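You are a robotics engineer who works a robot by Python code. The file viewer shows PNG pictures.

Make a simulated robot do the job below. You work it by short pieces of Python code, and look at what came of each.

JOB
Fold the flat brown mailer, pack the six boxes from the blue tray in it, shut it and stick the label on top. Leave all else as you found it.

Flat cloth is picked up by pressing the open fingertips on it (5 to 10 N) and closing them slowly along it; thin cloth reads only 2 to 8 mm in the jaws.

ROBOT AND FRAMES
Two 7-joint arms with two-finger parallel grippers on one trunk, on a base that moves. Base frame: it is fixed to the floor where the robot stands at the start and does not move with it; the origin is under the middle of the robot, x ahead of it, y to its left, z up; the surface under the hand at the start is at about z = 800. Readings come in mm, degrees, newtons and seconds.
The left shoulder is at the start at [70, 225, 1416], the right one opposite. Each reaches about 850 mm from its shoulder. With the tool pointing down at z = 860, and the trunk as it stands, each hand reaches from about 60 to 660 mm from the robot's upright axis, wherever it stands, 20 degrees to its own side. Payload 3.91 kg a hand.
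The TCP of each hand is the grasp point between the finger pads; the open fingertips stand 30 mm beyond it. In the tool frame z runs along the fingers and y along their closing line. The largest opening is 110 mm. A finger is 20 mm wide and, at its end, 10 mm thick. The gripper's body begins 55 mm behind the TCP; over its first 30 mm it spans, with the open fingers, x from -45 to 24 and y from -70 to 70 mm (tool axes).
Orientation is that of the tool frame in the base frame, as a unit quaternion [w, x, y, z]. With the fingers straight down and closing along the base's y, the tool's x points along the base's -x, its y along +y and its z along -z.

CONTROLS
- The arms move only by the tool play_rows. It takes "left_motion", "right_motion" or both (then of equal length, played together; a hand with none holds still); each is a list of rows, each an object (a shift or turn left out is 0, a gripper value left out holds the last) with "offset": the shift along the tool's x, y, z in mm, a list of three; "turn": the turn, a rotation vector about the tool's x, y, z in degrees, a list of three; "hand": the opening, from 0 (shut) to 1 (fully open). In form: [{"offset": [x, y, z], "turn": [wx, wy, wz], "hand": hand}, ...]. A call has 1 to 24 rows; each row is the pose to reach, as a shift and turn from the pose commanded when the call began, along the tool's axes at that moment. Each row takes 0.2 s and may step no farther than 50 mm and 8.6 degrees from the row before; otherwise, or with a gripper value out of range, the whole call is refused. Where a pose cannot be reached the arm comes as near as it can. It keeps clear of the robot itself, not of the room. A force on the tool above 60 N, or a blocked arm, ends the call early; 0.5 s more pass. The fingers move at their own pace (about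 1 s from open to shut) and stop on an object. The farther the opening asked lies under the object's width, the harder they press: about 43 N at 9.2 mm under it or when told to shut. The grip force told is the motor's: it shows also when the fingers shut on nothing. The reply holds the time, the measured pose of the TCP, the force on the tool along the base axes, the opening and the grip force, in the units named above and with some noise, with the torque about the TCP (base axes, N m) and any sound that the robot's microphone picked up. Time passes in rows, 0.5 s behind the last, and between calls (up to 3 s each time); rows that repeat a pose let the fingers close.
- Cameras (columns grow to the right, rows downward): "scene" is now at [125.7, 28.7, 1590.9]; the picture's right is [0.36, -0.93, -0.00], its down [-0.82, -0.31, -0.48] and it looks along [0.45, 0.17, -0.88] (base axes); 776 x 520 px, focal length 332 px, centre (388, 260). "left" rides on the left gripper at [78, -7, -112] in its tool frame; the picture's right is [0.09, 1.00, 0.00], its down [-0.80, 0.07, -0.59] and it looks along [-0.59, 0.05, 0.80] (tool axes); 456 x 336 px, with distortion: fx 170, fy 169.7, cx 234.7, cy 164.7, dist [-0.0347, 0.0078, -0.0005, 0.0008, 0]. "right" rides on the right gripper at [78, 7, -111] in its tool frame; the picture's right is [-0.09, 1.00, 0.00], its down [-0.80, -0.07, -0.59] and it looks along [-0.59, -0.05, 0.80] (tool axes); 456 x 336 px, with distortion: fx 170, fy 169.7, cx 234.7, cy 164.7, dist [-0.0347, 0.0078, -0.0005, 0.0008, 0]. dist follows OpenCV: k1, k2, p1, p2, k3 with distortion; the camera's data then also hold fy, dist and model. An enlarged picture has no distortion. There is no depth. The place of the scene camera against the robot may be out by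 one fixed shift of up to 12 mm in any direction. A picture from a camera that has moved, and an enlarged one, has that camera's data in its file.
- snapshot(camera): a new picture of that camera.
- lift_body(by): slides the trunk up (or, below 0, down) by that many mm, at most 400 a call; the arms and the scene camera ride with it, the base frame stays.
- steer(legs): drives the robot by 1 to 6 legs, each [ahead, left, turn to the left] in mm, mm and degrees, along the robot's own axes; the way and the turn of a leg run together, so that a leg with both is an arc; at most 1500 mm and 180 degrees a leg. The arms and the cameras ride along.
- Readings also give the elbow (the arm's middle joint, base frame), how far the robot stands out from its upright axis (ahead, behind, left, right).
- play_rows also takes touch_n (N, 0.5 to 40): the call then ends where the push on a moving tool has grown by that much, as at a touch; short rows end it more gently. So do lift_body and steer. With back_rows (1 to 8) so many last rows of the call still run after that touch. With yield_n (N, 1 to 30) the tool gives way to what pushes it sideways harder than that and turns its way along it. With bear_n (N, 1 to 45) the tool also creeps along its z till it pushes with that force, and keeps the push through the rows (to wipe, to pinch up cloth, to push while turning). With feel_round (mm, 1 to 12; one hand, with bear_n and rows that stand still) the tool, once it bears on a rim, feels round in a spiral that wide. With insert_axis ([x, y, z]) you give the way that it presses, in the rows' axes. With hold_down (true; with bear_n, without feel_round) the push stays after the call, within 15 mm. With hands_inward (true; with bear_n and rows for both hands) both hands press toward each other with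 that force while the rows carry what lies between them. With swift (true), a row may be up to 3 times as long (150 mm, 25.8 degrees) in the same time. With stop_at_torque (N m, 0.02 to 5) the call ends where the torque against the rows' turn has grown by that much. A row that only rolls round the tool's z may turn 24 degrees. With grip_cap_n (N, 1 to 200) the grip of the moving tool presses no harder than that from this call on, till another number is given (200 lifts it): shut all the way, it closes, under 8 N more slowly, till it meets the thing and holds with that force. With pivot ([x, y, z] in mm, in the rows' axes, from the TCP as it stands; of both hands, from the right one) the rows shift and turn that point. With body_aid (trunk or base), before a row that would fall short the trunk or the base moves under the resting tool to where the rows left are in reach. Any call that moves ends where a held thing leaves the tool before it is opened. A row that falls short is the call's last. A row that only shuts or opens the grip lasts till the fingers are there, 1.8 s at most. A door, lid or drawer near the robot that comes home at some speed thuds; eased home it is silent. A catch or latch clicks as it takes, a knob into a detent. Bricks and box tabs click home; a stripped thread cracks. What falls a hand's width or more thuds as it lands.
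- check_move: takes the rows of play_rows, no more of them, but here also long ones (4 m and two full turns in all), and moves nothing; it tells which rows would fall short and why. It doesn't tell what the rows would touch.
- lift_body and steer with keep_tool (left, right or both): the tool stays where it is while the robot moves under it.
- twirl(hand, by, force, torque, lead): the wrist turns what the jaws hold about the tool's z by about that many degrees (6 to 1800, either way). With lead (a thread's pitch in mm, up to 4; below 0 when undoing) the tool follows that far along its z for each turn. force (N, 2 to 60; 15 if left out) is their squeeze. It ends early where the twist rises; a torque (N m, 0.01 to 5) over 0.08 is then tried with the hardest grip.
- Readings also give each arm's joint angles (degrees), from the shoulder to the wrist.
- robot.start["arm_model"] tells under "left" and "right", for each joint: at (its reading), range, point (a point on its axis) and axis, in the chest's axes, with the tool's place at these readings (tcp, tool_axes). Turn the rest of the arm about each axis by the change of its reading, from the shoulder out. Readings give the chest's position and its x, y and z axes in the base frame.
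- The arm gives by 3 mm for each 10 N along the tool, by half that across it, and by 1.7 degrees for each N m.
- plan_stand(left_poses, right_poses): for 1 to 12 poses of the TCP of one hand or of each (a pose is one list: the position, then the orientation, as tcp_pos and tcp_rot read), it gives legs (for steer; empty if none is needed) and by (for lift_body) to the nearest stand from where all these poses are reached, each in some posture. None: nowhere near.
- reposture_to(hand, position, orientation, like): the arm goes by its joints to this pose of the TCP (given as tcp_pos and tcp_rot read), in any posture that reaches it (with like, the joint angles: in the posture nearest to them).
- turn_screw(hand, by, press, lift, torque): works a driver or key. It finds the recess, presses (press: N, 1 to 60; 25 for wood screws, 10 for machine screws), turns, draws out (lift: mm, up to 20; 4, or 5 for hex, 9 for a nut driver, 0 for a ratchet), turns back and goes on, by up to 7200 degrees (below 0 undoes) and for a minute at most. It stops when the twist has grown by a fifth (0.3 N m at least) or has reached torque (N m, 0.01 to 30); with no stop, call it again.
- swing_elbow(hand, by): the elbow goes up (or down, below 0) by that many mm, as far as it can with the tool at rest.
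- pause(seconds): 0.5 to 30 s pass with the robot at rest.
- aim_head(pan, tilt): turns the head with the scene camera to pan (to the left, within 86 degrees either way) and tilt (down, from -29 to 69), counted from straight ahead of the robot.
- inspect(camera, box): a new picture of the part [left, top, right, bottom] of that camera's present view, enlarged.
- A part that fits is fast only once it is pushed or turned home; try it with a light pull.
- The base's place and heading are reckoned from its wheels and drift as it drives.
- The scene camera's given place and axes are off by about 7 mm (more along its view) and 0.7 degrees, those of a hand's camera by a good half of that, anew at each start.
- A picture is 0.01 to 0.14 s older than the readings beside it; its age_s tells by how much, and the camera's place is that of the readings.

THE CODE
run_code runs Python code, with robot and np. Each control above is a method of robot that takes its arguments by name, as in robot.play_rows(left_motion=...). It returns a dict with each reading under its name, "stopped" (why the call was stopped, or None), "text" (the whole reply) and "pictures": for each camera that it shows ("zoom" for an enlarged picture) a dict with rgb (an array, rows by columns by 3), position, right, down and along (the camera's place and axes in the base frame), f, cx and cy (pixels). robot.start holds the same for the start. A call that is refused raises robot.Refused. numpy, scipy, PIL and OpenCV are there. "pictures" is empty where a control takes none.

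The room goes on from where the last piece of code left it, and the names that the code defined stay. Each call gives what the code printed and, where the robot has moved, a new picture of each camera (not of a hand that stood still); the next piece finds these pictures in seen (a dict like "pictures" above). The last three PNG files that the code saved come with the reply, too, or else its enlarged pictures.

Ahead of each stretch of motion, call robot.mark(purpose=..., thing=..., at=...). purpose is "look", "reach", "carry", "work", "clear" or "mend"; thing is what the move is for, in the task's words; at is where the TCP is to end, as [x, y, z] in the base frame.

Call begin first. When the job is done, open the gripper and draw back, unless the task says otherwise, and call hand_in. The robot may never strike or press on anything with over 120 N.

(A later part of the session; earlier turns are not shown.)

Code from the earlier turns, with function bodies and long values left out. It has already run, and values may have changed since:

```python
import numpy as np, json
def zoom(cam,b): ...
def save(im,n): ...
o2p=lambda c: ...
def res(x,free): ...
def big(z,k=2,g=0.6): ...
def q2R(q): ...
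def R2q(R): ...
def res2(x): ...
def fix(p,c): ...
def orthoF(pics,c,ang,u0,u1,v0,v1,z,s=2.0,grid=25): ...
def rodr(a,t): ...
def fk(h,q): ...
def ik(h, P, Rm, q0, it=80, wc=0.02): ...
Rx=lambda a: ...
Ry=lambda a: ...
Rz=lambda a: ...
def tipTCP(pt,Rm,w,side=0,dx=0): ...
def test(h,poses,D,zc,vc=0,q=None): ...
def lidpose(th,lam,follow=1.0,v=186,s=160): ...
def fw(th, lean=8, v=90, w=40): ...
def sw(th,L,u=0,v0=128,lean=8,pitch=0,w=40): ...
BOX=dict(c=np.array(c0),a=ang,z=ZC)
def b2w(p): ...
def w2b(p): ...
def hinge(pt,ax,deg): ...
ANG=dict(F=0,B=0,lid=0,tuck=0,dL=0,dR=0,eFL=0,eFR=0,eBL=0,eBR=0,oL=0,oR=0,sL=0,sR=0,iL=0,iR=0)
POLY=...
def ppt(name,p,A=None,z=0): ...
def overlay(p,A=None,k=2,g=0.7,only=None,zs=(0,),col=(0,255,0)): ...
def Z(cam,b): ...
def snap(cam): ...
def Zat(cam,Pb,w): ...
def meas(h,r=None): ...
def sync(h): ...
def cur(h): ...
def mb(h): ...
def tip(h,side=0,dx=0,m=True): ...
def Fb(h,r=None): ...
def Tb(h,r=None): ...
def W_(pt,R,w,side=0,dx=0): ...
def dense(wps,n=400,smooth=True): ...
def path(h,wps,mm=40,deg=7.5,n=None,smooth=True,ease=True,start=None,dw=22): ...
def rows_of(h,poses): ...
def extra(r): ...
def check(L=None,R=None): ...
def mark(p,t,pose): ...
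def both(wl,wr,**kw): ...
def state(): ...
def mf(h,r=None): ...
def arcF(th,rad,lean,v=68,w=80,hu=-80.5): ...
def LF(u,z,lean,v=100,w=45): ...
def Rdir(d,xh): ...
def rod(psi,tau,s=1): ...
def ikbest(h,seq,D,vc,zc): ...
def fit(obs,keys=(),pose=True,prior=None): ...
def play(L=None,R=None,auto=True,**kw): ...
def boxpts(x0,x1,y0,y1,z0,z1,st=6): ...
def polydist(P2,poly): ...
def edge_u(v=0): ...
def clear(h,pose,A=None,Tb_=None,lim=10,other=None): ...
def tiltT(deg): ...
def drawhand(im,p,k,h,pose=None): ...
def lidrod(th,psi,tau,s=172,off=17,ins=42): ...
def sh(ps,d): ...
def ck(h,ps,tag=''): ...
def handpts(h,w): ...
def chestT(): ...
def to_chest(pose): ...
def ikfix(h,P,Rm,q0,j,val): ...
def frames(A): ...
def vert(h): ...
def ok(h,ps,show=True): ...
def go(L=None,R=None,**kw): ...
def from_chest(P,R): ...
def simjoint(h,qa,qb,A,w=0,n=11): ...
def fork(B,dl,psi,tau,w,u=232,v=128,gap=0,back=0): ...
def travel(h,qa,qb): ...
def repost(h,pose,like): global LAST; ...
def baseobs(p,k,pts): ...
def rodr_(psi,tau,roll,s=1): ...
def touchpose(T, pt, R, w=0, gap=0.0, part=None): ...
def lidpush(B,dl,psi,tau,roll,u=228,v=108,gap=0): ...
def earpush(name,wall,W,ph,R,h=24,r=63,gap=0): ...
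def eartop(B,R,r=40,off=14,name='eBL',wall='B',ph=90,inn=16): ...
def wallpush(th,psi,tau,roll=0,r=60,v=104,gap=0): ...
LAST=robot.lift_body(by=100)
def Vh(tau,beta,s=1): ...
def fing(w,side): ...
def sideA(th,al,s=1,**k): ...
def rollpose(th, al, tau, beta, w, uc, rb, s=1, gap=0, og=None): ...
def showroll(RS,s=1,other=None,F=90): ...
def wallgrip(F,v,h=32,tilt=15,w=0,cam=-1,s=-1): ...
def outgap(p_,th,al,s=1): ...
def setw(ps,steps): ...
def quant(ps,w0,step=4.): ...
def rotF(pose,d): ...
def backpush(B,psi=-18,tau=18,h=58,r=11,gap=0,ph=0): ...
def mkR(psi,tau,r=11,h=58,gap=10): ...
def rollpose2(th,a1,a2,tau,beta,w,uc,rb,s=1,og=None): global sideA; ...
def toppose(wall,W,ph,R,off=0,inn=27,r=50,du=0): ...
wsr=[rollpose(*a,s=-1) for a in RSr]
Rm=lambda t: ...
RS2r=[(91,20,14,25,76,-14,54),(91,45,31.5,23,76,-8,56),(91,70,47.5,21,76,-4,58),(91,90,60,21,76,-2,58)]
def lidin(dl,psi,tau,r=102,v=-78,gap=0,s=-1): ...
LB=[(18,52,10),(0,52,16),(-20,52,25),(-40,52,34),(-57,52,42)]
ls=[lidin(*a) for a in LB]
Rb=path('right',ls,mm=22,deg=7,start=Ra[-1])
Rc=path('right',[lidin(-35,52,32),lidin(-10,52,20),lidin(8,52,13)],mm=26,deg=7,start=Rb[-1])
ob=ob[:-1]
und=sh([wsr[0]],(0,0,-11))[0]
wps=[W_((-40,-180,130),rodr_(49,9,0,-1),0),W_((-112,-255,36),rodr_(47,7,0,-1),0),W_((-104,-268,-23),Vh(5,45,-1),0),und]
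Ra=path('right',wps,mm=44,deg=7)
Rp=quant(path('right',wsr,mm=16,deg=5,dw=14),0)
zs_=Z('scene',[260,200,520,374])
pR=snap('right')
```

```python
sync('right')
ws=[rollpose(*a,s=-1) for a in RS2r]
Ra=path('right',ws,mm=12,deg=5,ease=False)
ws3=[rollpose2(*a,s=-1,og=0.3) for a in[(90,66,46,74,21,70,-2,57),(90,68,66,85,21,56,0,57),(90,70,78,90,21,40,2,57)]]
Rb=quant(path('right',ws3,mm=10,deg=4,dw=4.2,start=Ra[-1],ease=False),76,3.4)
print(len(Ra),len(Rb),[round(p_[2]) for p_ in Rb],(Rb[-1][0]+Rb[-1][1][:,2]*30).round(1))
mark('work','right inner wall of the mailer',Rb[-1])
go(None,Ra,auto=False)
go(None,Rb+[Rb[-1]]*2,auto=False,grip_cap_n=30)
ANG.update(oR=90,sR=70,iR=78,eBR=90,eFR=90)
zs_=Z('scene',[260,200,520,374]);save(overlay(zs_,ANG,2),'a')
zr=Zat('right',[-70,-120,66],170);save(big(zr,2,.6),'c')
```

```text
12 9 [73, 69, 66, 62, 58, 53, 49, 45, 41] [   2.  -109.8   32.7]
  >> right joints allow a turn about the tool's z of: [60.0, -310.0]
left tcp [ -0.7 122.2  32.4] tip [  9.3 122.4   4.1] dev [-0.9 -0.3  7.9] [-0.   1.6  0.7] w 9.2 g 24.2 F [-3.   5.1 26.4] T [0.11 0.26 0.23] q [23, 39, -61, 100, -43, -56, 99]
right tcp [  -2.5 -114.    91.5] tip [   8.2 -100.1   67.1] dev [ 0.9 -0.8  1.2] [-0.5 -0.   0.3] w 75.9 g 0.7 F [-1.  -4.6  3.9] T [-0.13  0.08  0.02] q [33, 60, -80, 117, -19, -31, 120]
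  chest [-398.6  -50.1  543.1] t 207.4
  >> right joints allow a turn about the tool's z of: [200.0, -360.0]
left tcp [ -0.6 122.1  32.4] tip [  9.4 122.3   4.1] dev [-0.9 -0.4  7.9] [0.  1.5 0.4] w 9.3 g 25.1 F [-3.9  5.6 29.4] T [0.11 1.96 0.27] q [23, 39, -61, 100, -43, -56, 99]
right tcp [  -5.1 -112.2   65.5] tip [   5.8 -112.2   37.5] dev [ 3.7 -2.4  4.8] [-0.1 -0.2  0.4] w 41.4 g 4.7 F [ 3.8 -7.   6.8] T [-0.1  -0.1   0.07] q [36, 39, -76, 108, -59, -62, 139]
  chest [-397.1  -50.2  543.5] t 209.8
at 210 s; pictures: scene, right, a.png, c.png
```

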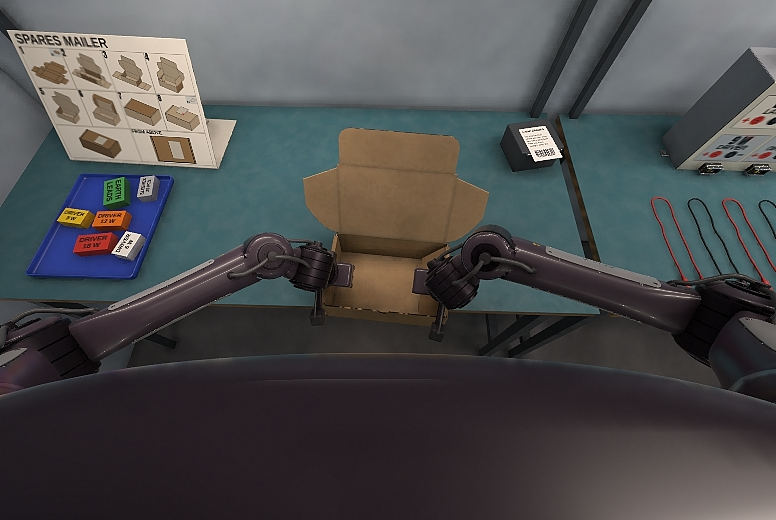

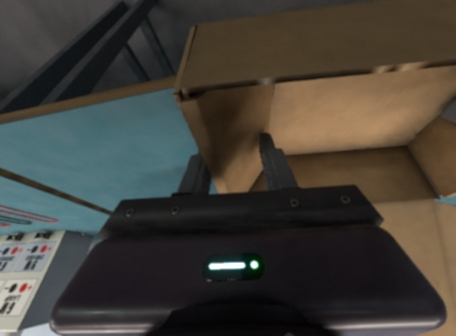

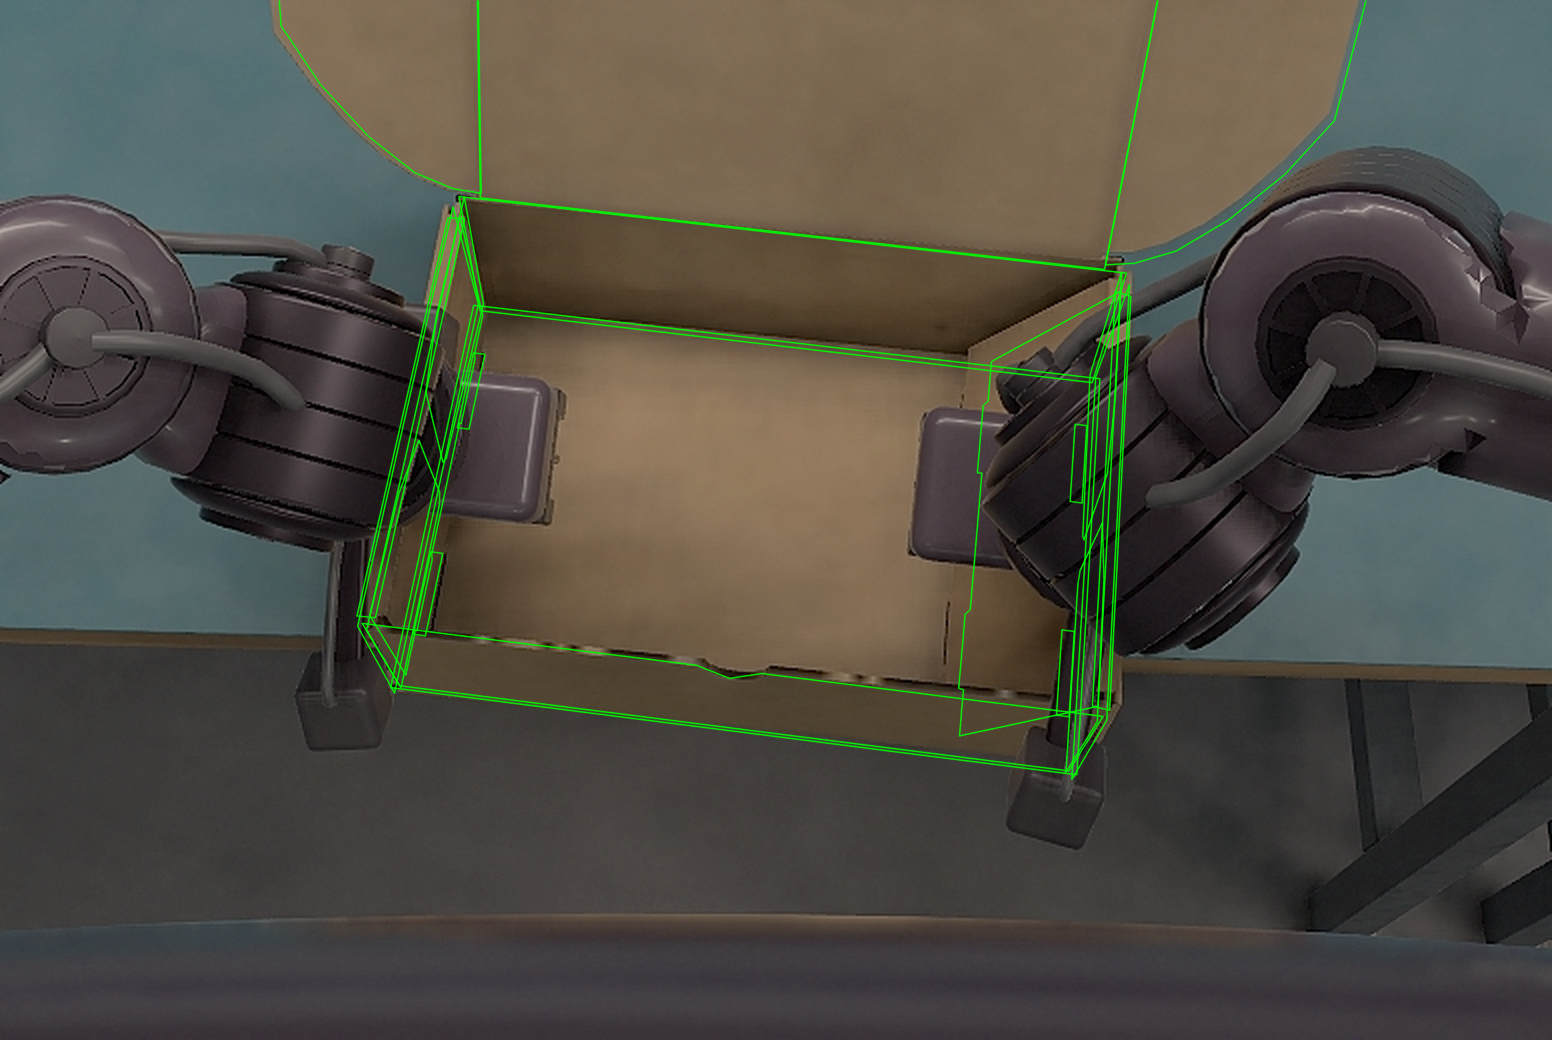

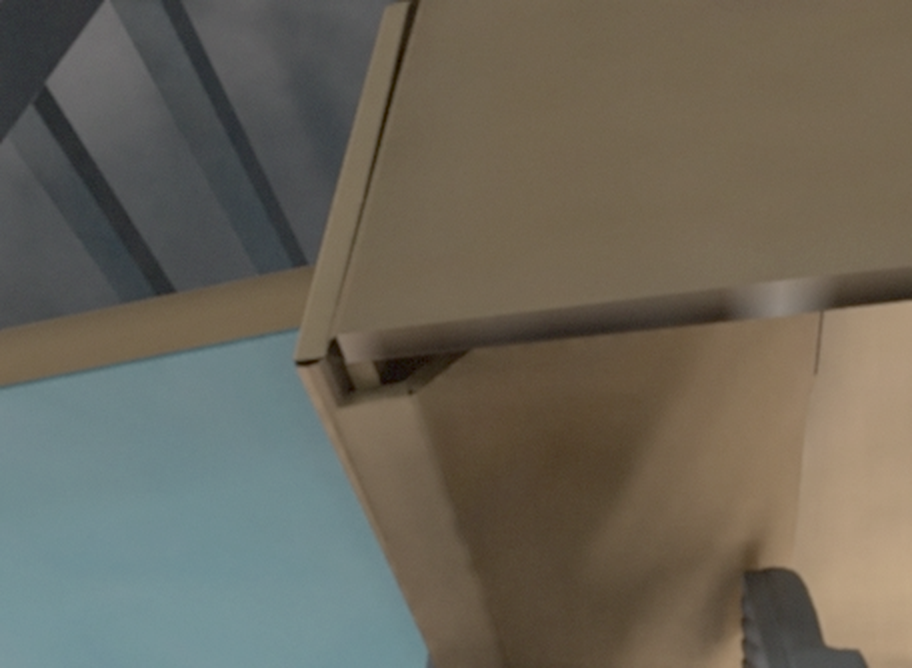

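```python
Rv=Vh(90,21,-1)@np.eye(3);Rv=Rz(1.0)@Rv
vo=-132.3
seq=[(36,34),(32,30),(28,26),(24,22),(20,18),(16,14),(12,11),(0,9),(0,8),(0,8),(0,8)]
Rp=[W_((6+0.25*(37-z),vo+max(w,9.4)/2,z),Rv,w) for w,z in seq]
mark('work','right inner wall of the mailer',Rp[-1])
go(None,Rp,auto=False,grip_cap_n=22)
print(LAST['text'].split('head pan')[1],[ (k,LAST[k]) for k in LAST if 'mean' in k])
ANG.update(sR=75,iR=105)
zs_=Z('scene',[260,200,520,374]);save(overlay(zs_,ANG,2),'a')
zr=Zat('right',[-70,-124,66],200);save(big(zr,2,.6),'c')
```

```text
>> right joints allow a turn about the tool's z of: [190.0, -350.0]
left tcp [ -1.  122.2  32.6] tip [  8.9 122.3   4.3] dev [-1.2 -0.3  8.1] [-0.2  1.9  0.4] w 9.3 g 25.0 F [ 2.5  0.9 22.5] T [ 0.04 -0.17  0.01] q [23, 39, -60, 99, -44, -56, 99]
right tcp [  -1.5 -120.4   53.2] tip [   9.5 -119.3   25.3] dev [-4.   7.4 17.2] [ 1.7 -0.5  0.4] w 25.2 g 20.6 F [-9.2  1.5 37.9] T [ 0.43  0.29 -0.01] q [38, 43, -80, 107, -47, -58, 130]
  chest [-400.9  -47.7  543.3] t 212.0
, tilt: [-0.1, 64.0] [('left_mean force', [3.47, -0.46, 23.77]), ('right_mean force', [-7.43, 5.68, 37.61])]
at 212 s; pictures: scene, right, a.png, c.png
```

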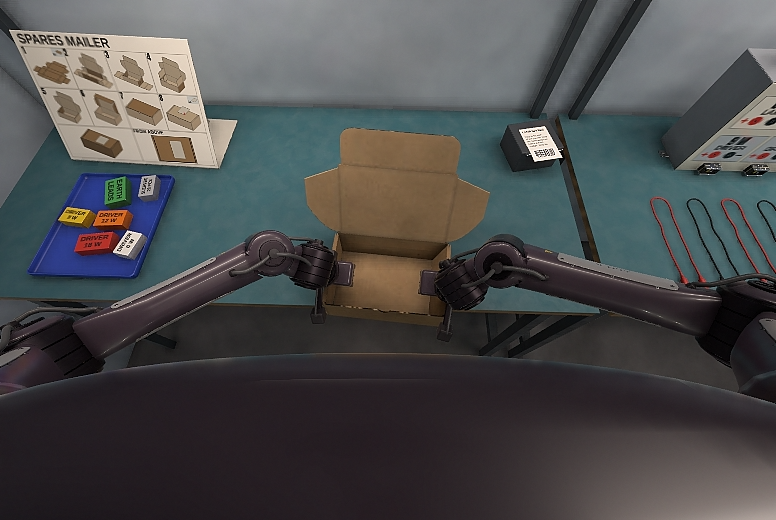

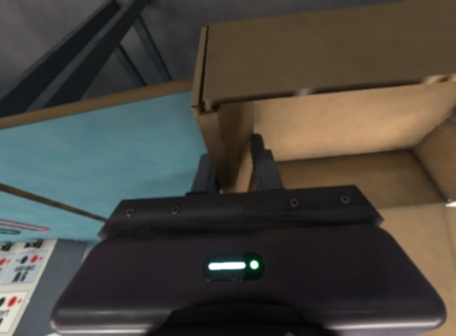

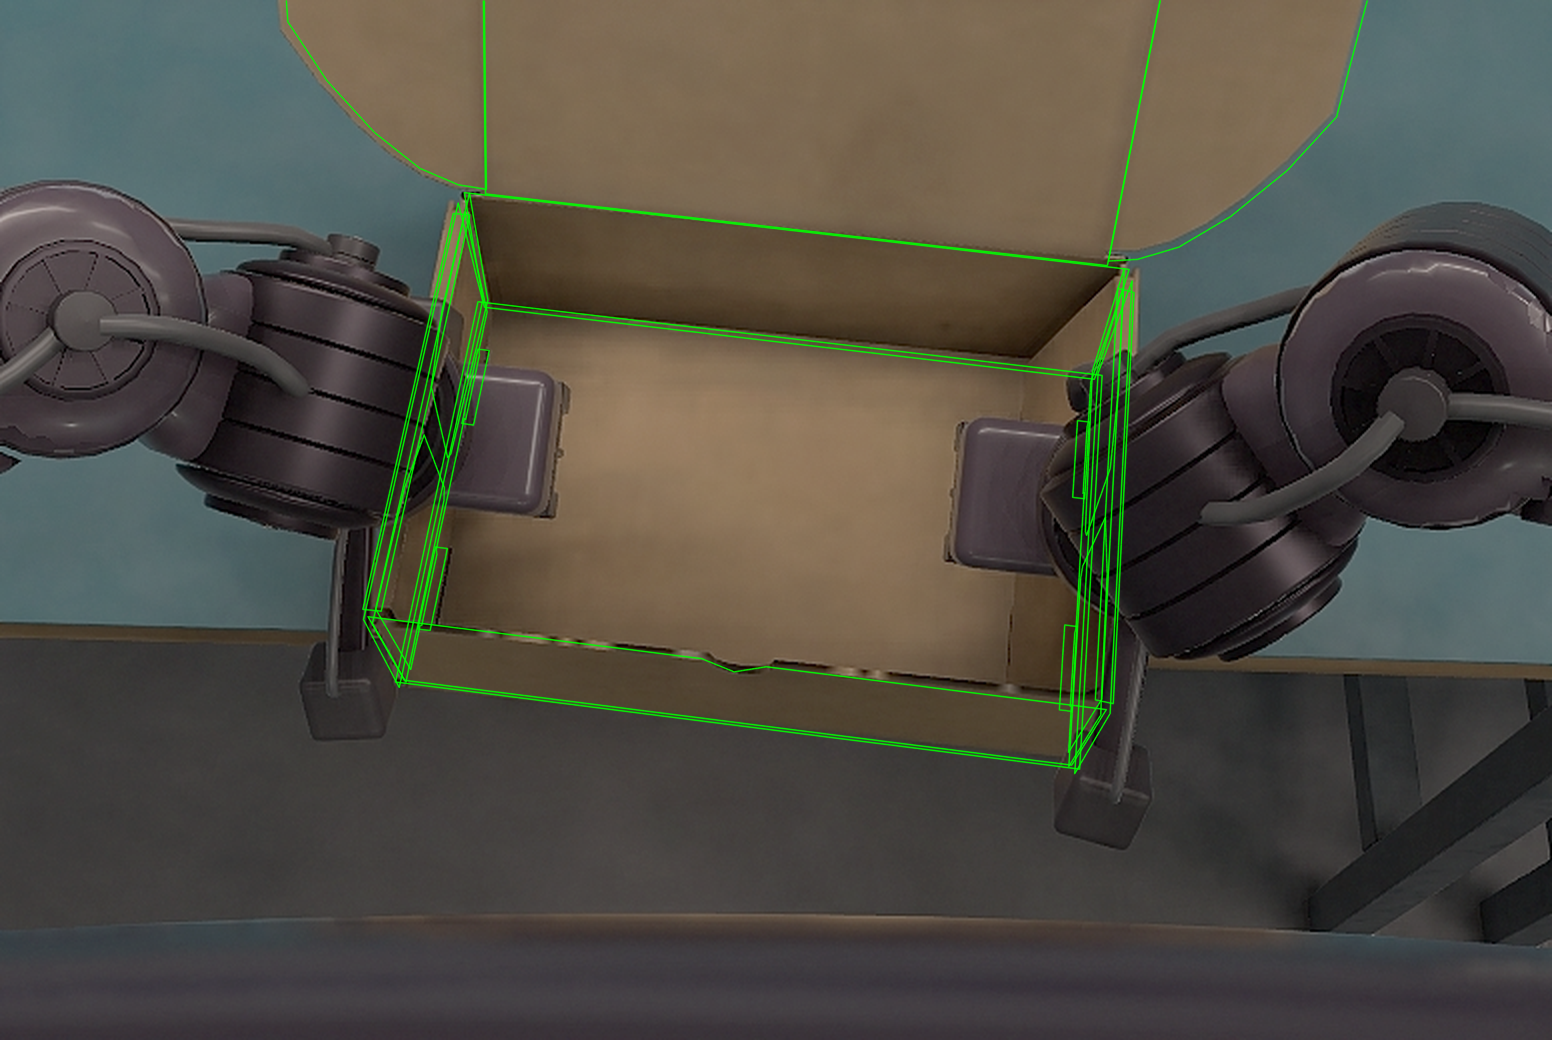

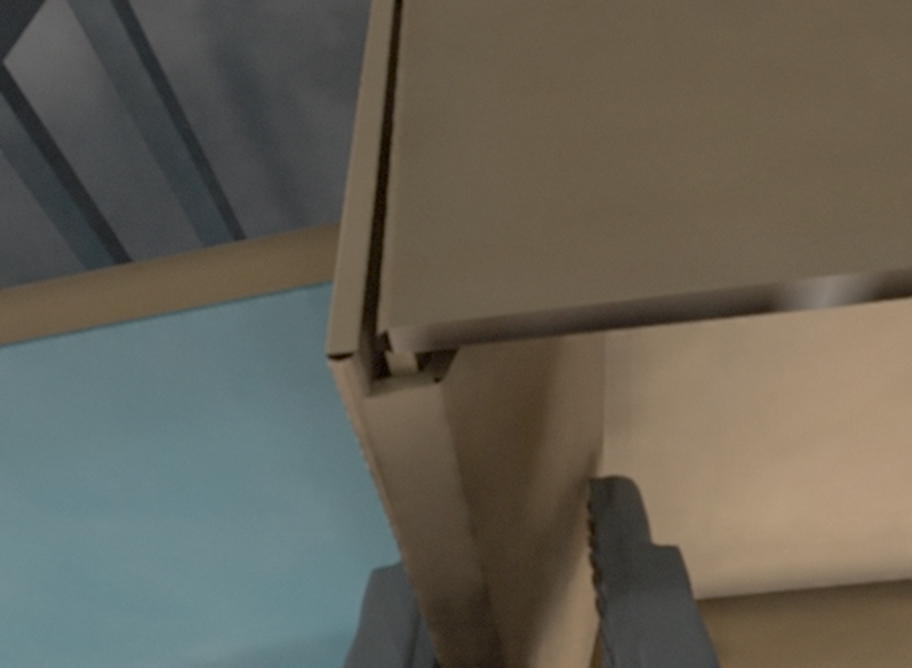

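```python
print(ANG, BOX)
state()
```

```text
{'F': np.float64(88.67891782677772), 'B': np.float64(84.24112172753856), 'lid': np.float64(-23.444451814043216), 'tuck': 0, 'dL': np.float64(12.934368884847594), 'dR': np.float64(-1.3889750017523392), 'eFL': 90, 'eFR': 90, 'eBL': 90, 'eBR': 90, 'oL': 90, 'oR': 90, 'sL': 84, 'sR': 75, 'iL': 96, 'iR': 105, 'tilt': 0} {'c': array([465.88780577, 271.8869403 ]), 'a': np.float64(-22.427989904194988), 'z': 802.4}
left tcp [ -1.  122.2  32.6] tip [  8.9 122.3   4.3] dev [-1.2 -0.3  8.1] [-0.2  1.9  0.4] w 9.3 g 25.0 F [ 2.5  0.9 22.5] T [ 0.04 -0.17  0.01] q [23, 39, -60, 99, -44, -56, 99]
right tcp [  -1.5 -120.4   53.2] tip [   9.5 -119.3   25.3] dev [-4.   7.4 17.2] [ 1.7 -0.5  0.4] w 25.2 g 20.6 F [-9.2  1.5 37.9] T [ 0.43  0.29 -0.01] q [38, 43, -80, 107, -47, -58, 130]
  chest [-400.9  -47.7  543.3] t 212.0
at 212 s; pictures: none, as the robot has not moved
```

```python
p=Z('scene',[260,200,520,374]);save(big(p,2,.7),'a')
q=snap('right');save(big(q,2,.7),'b')
z=Zat('scene',np.array([0,-110,40]),100);save(big(z,2,.7),'c')
print(POLY)
```

```text
{'base': [(-81.5, -128.5), (81.5, -128.5), (81.5, 128.5), (-81.5, 128.5)], 'F': [(-81.5, -125.7), (-160, -125.7), (-160, -11), (-149, 0), (-160, 11), (-160, 125.7), (-81.5, 125.7)], 'B': [(81.5, -125.7), (160, -125.7), (160, 125.7), (81.5, 125.7)], 'lid': [(160, -117.5), (319.5, -117.5), (319.5, 117.5), (160, 117.5)], 'tuck': [(319.5, -112.5), (370, -112.5), (385, -107), (392, -92), (392, 92), (385, 107), (370, 112.5), (319.5, 112.5)], 'dL': [(162, 117.5), (164, 128), (171, 142), (186, 158), (207, 174), (230, 186.3), (289, 186.3), (313, 117.5)], 'eBL': [(85, 125.7), (85, 199), (89, 202.7), (142, 202.7), (154.5, 177), (158, 125.7)], 'eFL': [(-85, 125.7), (-85, 199), (-89, 202.7), (-142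, 202.7), (-154.5, 177), (-158, 125.7)], 'oL': [(-83, 128.5), (83, 128.5), (83, 207), (-83, 207)], 'sL': [(-79, 207), (79, 207), (79, 213.5), (-79, 213.5)], 'iL': [(-79, 213.5), (79, 213.5), (76.5, 289.5), (59, 289.5), (58, 292.5), (29, 292.5), (28, 289.5), (-28, 289.5), (-29, 292.5), (-58, 292.5), (-59, 289.5), (-76.5, 289.5)], 'dR': [(162, -117.5), (164, -128), (171, -142), (186, -158), (207, -174), (230, -186.3), (289, -186.3), (313, -117.5)], 'eBR': [(85, -125.7), (85, -199), (89, -202.7), (142, -202.7), (154.5, -177), (158, -125.7)], 'eFR': [(-85, -125.7), (-85, -199), (-89, -202.7), (-142, -202.7), (-154.5, -177), (-158, -125.7)], 'oR': [(-83, -128.5), (83, -128.5), (83, -207), (-83, -207)], 'sR': [(-79, -207), (79, -207), (79, -213.5), (-79, -213.5)], 'iR': [(-79, -213.5), (79, -213.5), (76.5, -289.5), (59, -289.5), (58, -292.5), (29, -292.5), (28, -289.5), (-28, -289.5), (-29, -292.5), (-58, -292.5), (-59, -289.5), (-76.5, -289.5)]}
at 212 s; pictures: a.png, b.png, c.png
```

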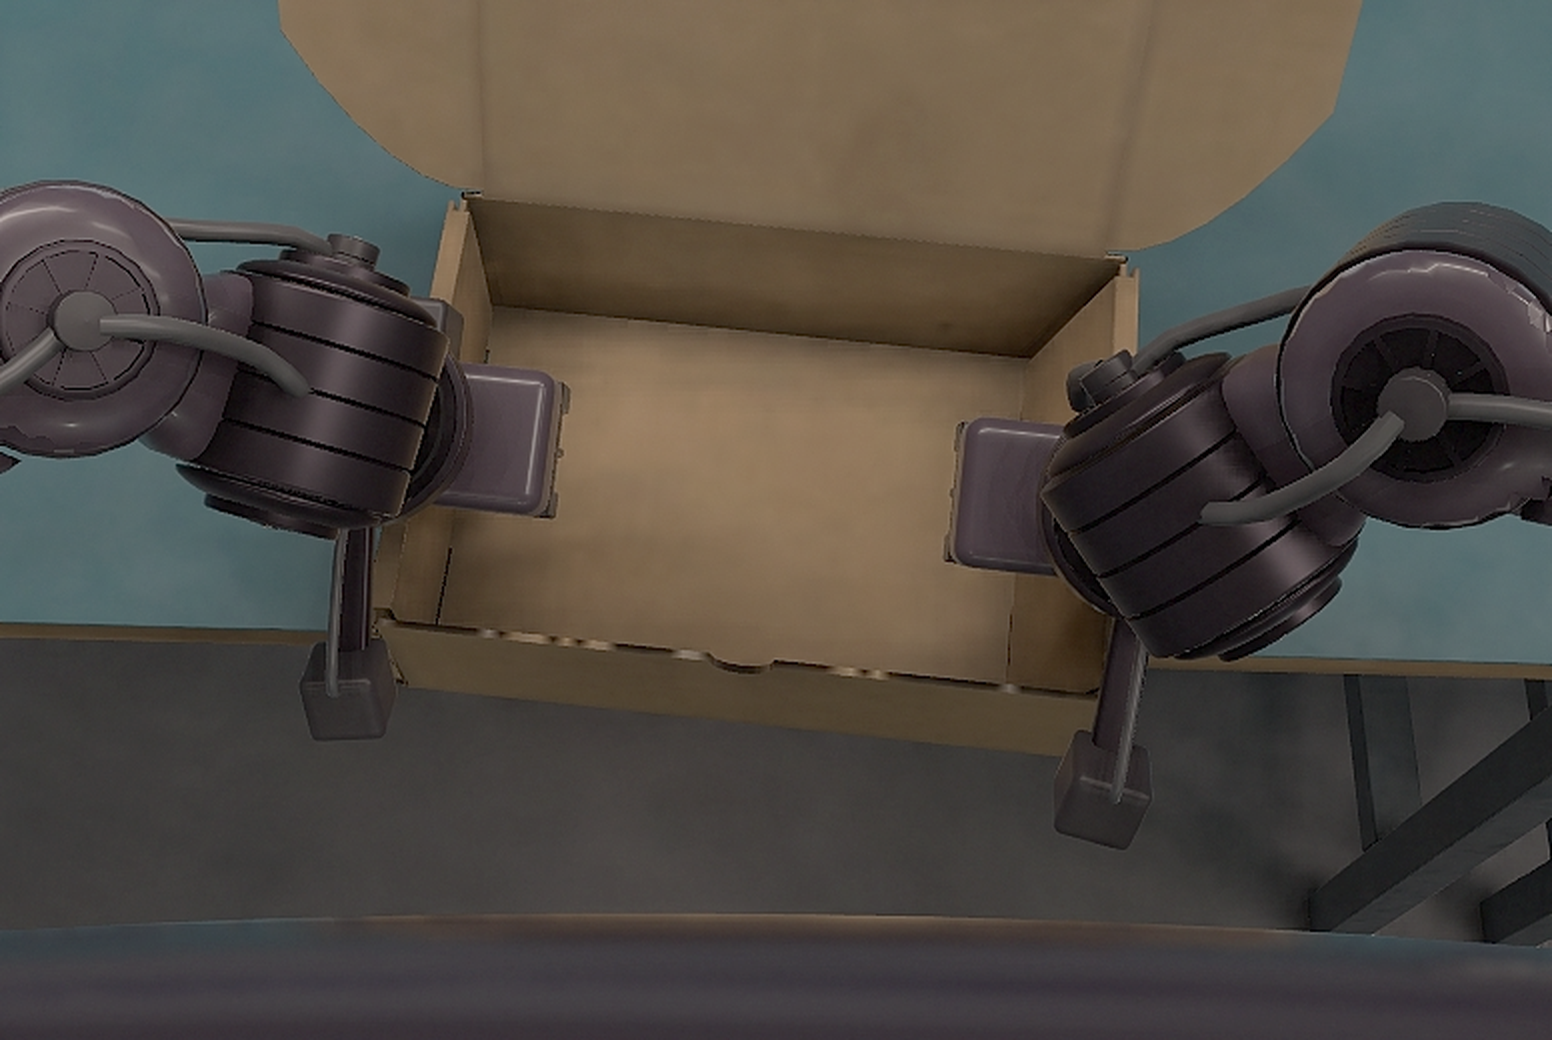

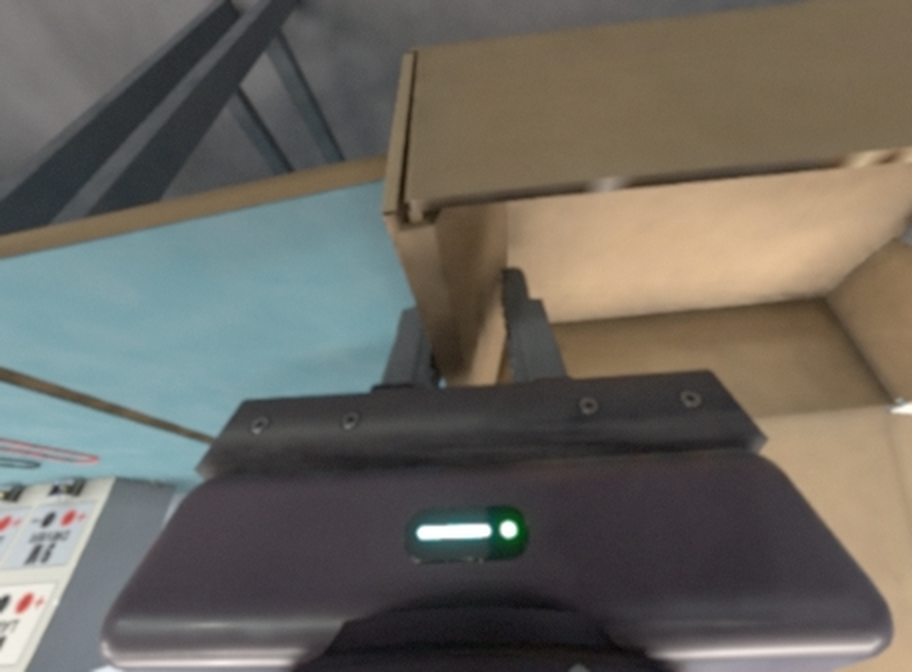

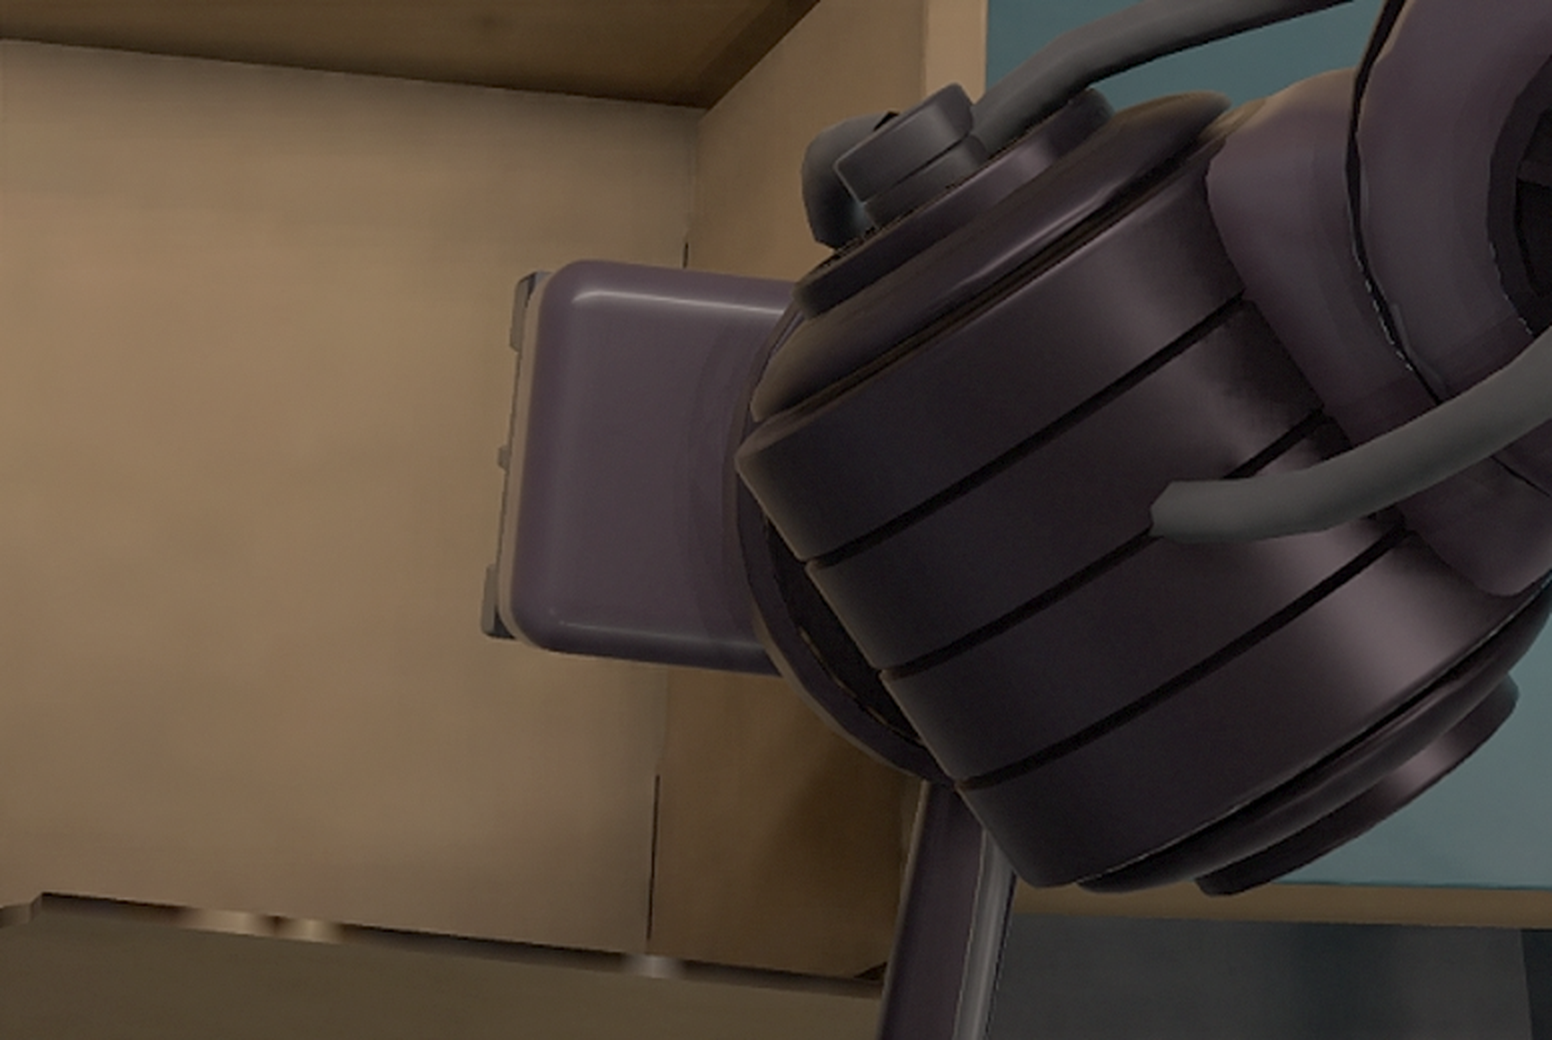

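```python
Rr=Rz(1)@Vh(90,21,-1)
e=W_(np.array([11,-126.,28.]),Rr,0)
mark('work','right side wall of the mailer',e)
ps=path('right',[e],n=4,ease=False)+[e]*3
go(R=ps,auto=False,grip_cap_n=30)
state();print(LAST['text'][-300:])
```

```text
>> right joints allow a turn about the tool's z of: [200.0, -350.0]
left tcp [ -0.8 122.1  32.7] tip [  9.1 122.2   4.4] dev [-1.1 -0.4  8.2] [-0.2  1.6  0.4] w 9.1 g 24.5 F [-3.1  3.9 30.7] T [0.01 1.91 0.28] q [23, 39, -61, 100, -43, -56, 99]
right tcp [   0.2 -124.9   58.6] tip [  10.7 -124.3   30.5] dev [-0.1  1.3  2.6] [0.6 0.5 0.3] w 16.1 g 22.1 F [-1.9  0.9  0.9] T [ 0.55 -0.01 -0.07] q [38, 43, -79, 108, -52, -58, 134]
  chest [-398.   -48.6  544.7] t 213.9
left tcp [ -0.8 122.1  32.7] tip [  9.1 122.2   4.4] dev [-1.1 -0.4  8.2] [-0.2  1.6  0.4] w 9.1 g 24.5 F [-3.1  3.9 30.7] T [0.01 1.91 0.28] q [23, 39, -61, 100, -43, -56, 99]
right tcp [   0.2 -124.9   58.6] tip [  10.7 -124.3   30.5] dev [-0.1  1.3  2.6] [0.6 0.5 0.3] w 16.1 g 22.1 F [-1.9  0.9  0.9] T [ 0.55 -0.01 -0.07] q [38, 43, -79, 108, -52, -58, 134]
  chest [-398.   -48.6  544.7] t 213.9
00.0, -350.0]
trunk travel left (down, up): [-840.0, 100.0]
robot x, y, heading: [79.7, 378.1, -15.4]
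stands out: [440.0, 265.0, 480.0, 484.0]
chest position: [79.4, 378.8, 1347.1]
chest axes: [[0.9633, -0.2683, -0.0005], [0.2683, 0.9633, 0.0001], [0.0004, -0.0003, 1.0]]
head pan, tilt: [-0.1, 64.0]
at 214 s; pictures: scene, right
```

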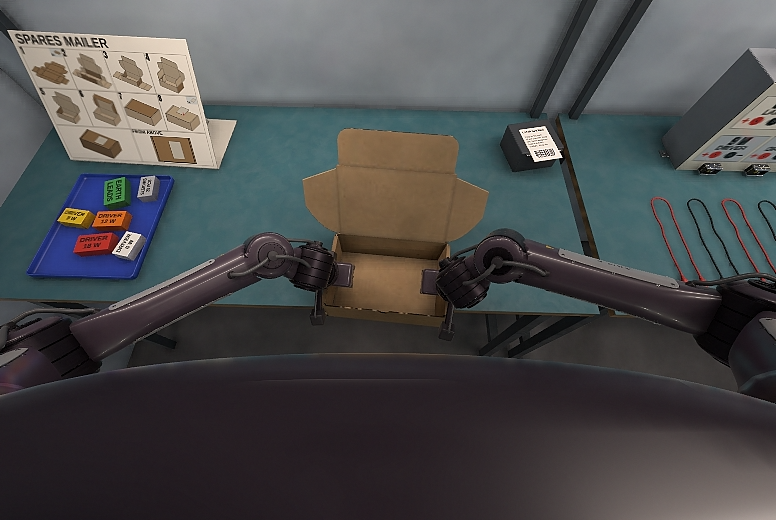

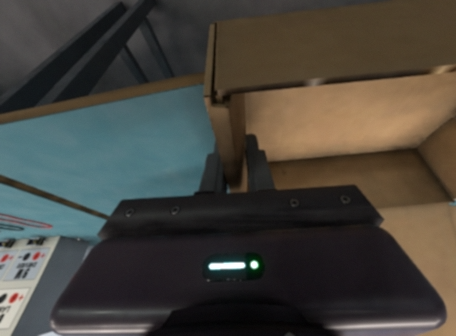

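```python
z=Zat('scene',np.array([0,-110,40]),100);save(big(z,1.5,.7),'c')
q=Z('right',[170,10,330,200]);save(big(q,2,.7),'b')
print(LAST['text'])
```

```text
clock: 213.9
left_tcp_pos: [511.7, 385.1, 835.1]
left_tcp_rot: [0.165, 0.183, 0.969, -0.033]
left_contact_force: [-1.4, 4.8, 30.7]
left_mean force: [-1.32, 2.96, 26.27]
left_torque: [0.74, 1.76, 0.28]
left_gripper_width: 9.1
left_grip_force: 24.5
left_joint angles: [22.9, 39.2, -60.6, 99.8, -42.9, -56.2, 98.8]
left_elbow: [352.8, 719.2, 1126.3]
right_tcp_pos: [418.4, 156.4, 861.0]
right_tcp_rot: [0.176, 0.181, 0.967, -0.027]
right_contact_force: [-1.4, 1.6, 0.9]
right_mean force: [-1.08, 3.23, 0.11]
right_torque: [0.5, -0.22, -0.07]
right_gripper_width: 16.1
right_grip_force: 22.1
right_joint angles: [37.7, 42.6, -78.7, 107.5, -52.5, -58.5, 133.7]
right_elbow: [173.0, -77.3, 1165.3]
right joints allow a turn about the tool's z of: [200.0, -350.0]
trunk travel left (down, up): [-840.0, 100.0]
robot x, y, heading: [79.7, 378.1, -15.4]
stands out: [440.0, 265.0, 480.0, 484.0]
chest position: [79.4, 378.8, 1347.1]
chest axes: [[0.9633, -0.2683, -0.0005], [0.2683, 0.9633, 0.0001], [0.0004, -0.0003, 1.0]]
head pan, tilt: [-0.1, 64.0]
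at 215 s; pictures: c.png, b.png
```

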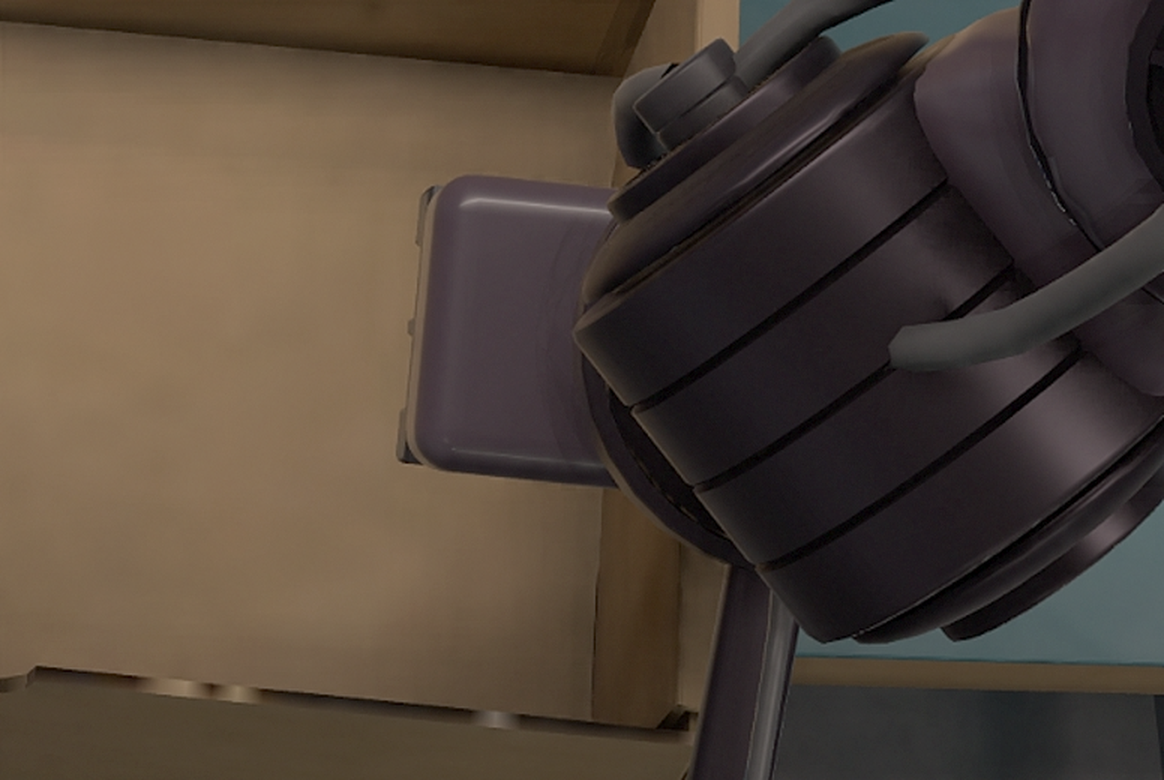

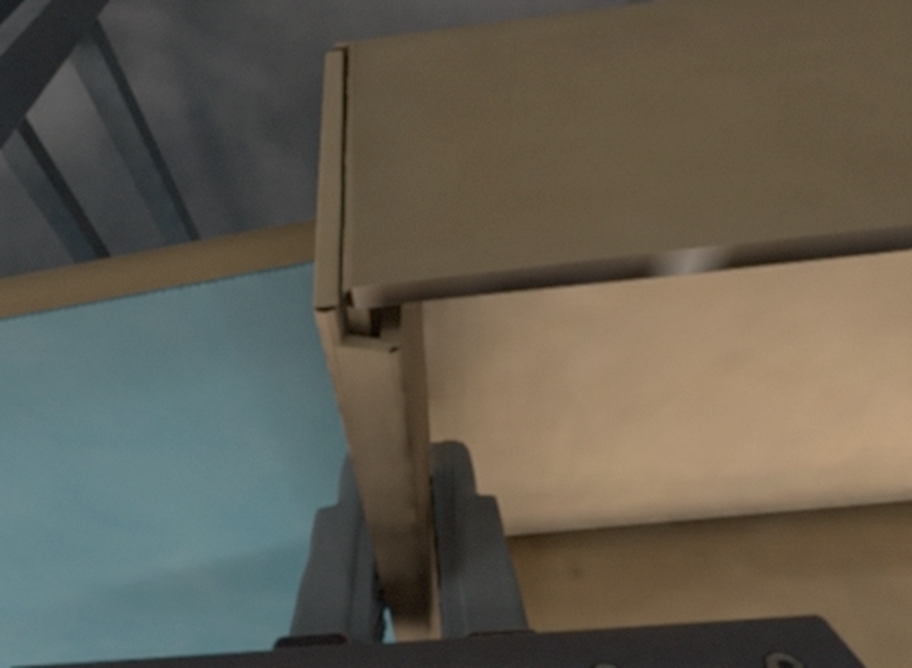

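```python
e=W_(np.array([11,-129.,29.5]),Rr,0)
mark('work','right side wall of the mailer',e)
ps=path('right',[e],n=2,ease=False)+[e]*3
go(R=ps,auto=False,grip_cap_n=42)
state();print(LAST['text'].split('head pan')[1])
q=Z('right',[170,10,330,200]);save(big(q,2,.7),'b')
z=Zat('scene',np.array([0,-110,40]),100);save(big(z,1.5,.7),'c')
```

```text
>> right joints allow a turn about the tool's z of: [200.0, -350.0]
left tcp [ -0.7 122.1  32.7] tip [  9.2 122.1   4.4] dev [-1.  -0.4  8.2] [-0.2  1.6  0.4] w 9.1 g 24.1 F [-2.4  0.8 24.7] T [0.01 0.13 0.12] q [23, 39, -61, 100, -43, -56, 99]
right tcp [   0.3 -127.1   57.3] tip [  10.9 -126.9   29.2] dev [ 0.1  2.1 -0.2] [-0.3  0.3  0.4] w 8.8 g 43.6 F [ 0.6  3.1 -2.7] T [-0.31  0.7  -0.06] q [38, 43, -79, 108, -53, -59, 134]
  chest [-397.1  -48.8  544.3] t 216.0
left tcp [ -0.7 122.1  32.7] tip [  9.2 122.1   4.4] dev [-1.  -0.4  8.2] [-0.2  1.6  0.4] w 9.1 g 24.1 F [-2.4  0.8 24.7] T [0.01 0.13 0.12] q [23, 39, -61, 100, -43, -56, 99]
right tcp [   0.3 -127.1   57.3] tip [  10.9 -126.9   29.2] dev [ 0.1  2.1 -0.2] [-0.3  0.3  0.4] w 8.8 g 43.6 F [ 0.6  3.1 -2.7] T [-0.31  0.7  -0.06] q [38, 43, -79, 108, -53, -59, 134]
  chest [-397.1  -48.8  544.3] t 216.0
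, tilt: [-0.1, 64.0]
at 216 s; pictures: scene, right, b.png, c.png
```

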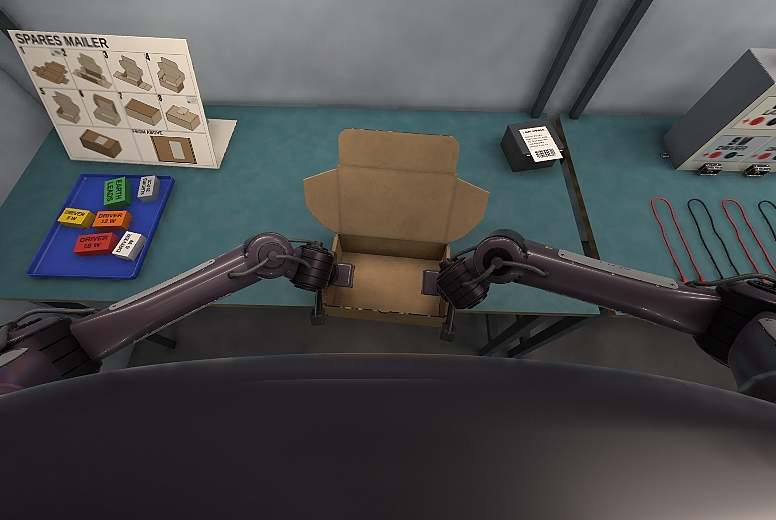

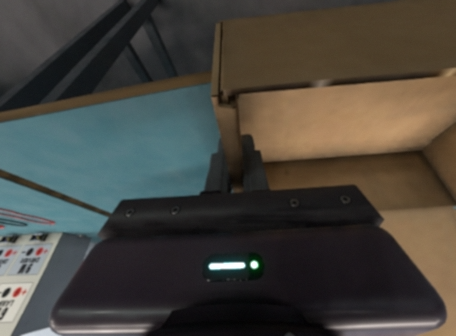

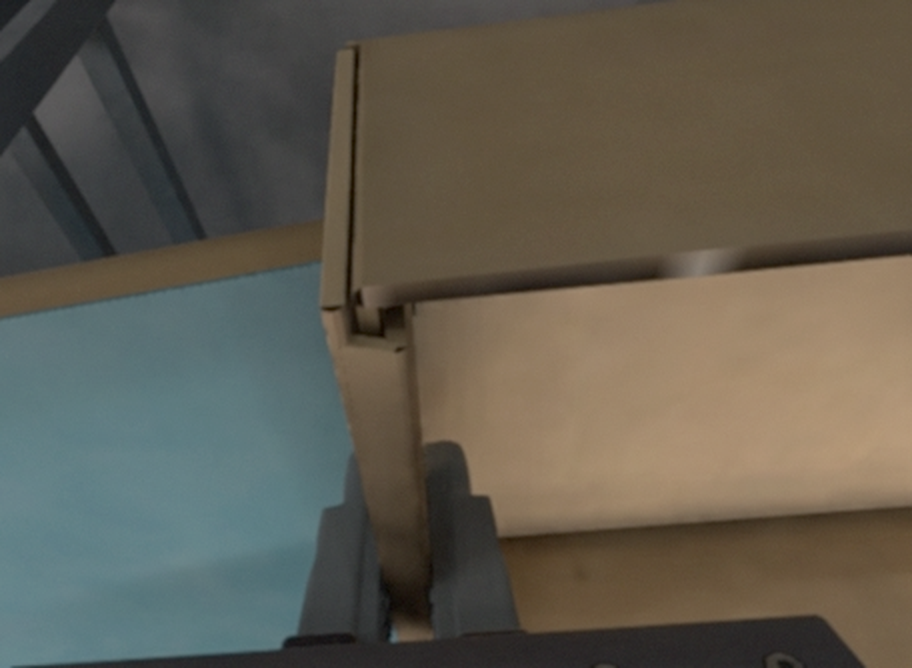

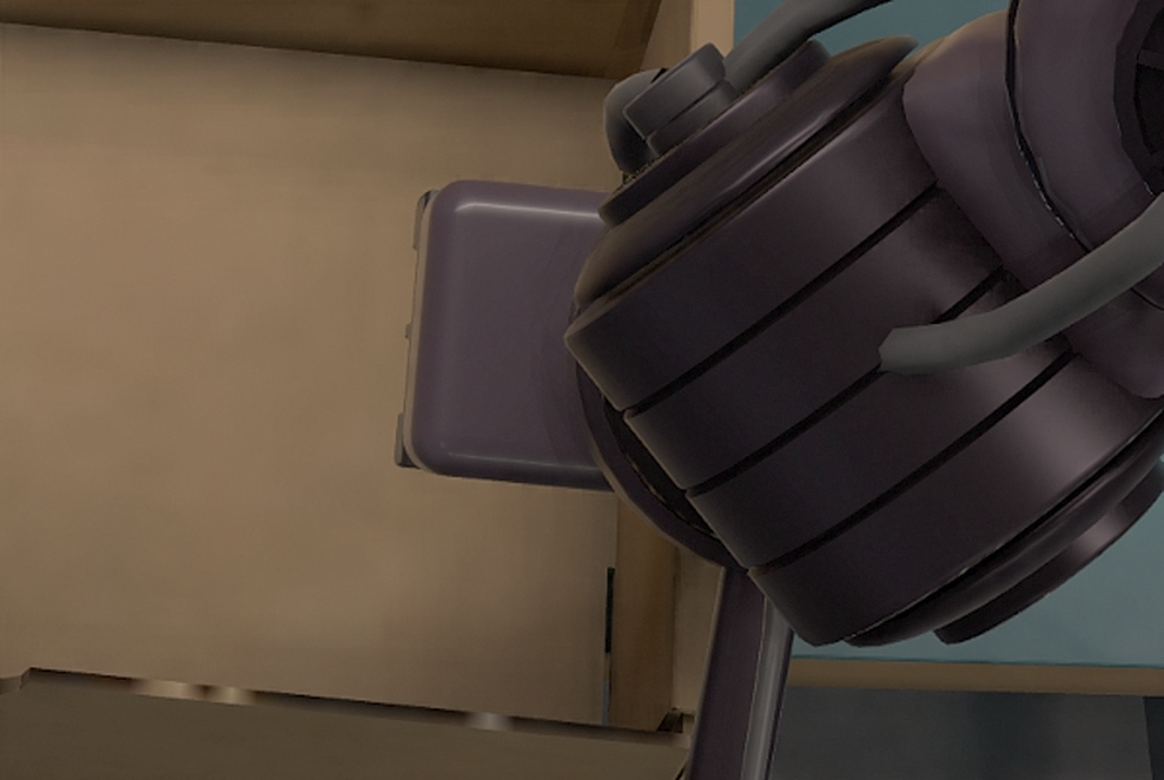

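```python
e1=W_(np.array([11,-127.5,10.]),Rr,0);e=W_(np.array([11,-127.5,-2.]),Rr,0)
mark('work','right side wall of the mailer',e)
ps=[cur('right')]+path('right',[e1],n=4,ease=False)+path('right',[e],n=4,ease=False,start=e1)+[e]*2
go(R=ps,auto=False,grip_cap_n=8)
state();print(LAST['stopped'],LAST['text'].split('head pan')[1])
q=Z('right',[170,10,330,200]);save(big(q,2,.7),'b')
z=Zat('scene',np.array([0,-110,40]),100);save(big(z,1.5,.7),'c')
```

```text
>> right joints allow a turn about the tool's z of: [190.0, -350.0] | heard: click, click
left tcp [ -0.7 121.9  32.8] tip [  9.2 122.    4.5] dev [-1.  -0.6  8.3] [0.  1.7 0.3] w 9.3 g 24.8 F [-2.8  2.9 23.7] T [ 0.12 -0.23  0.06] q [23, 39, -61, 99, -43, -56, 99]
right tcp [   1.8 -128.8   35.5] tip [  12.3 -128.6    7.4] dev [ 1.5 -1.1  9.5] [-0.2  0.5  0.4] w 9.7 g 10.2 F [-2.7 -7.3 22.1] T [-0.08  0.49 -0.04] q [37, 42, -82, 104, -46, -58, 128]
  chest [-398.7  -50.8  545. ] t 218.3
left tcp [ -0.7 121.9  32.8] tip [  9.2 122.    4.5] dev [-1.  -0.6  8.3] [0.  1.7 0.3] w 9.3 g 24.8 F [-2.8  2.9 23.7] T [ 0.12 -0.23  0.06] q [23, 39, -61, 99, -43, -56, 99]
right tcp [   1.8 -128.8   35.5] tip [  12.3 -128.6    7.4] dev [ 1.5 -1.1  9.5] [-0.2  0.5  0.4] w 9.7 g 10.2 F [-2.7 -7.3 22.1] T [-0.08  0.49 -0.04] q [37, 42, -82, 104, -46, -58, 128]
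  chest [-398.7  -50.8  545. ] t 218.3
None , tilt: [-0.1, 64.0]
heard: click, click
at 218 s; pictures: scene, right, b.png, c.png
```

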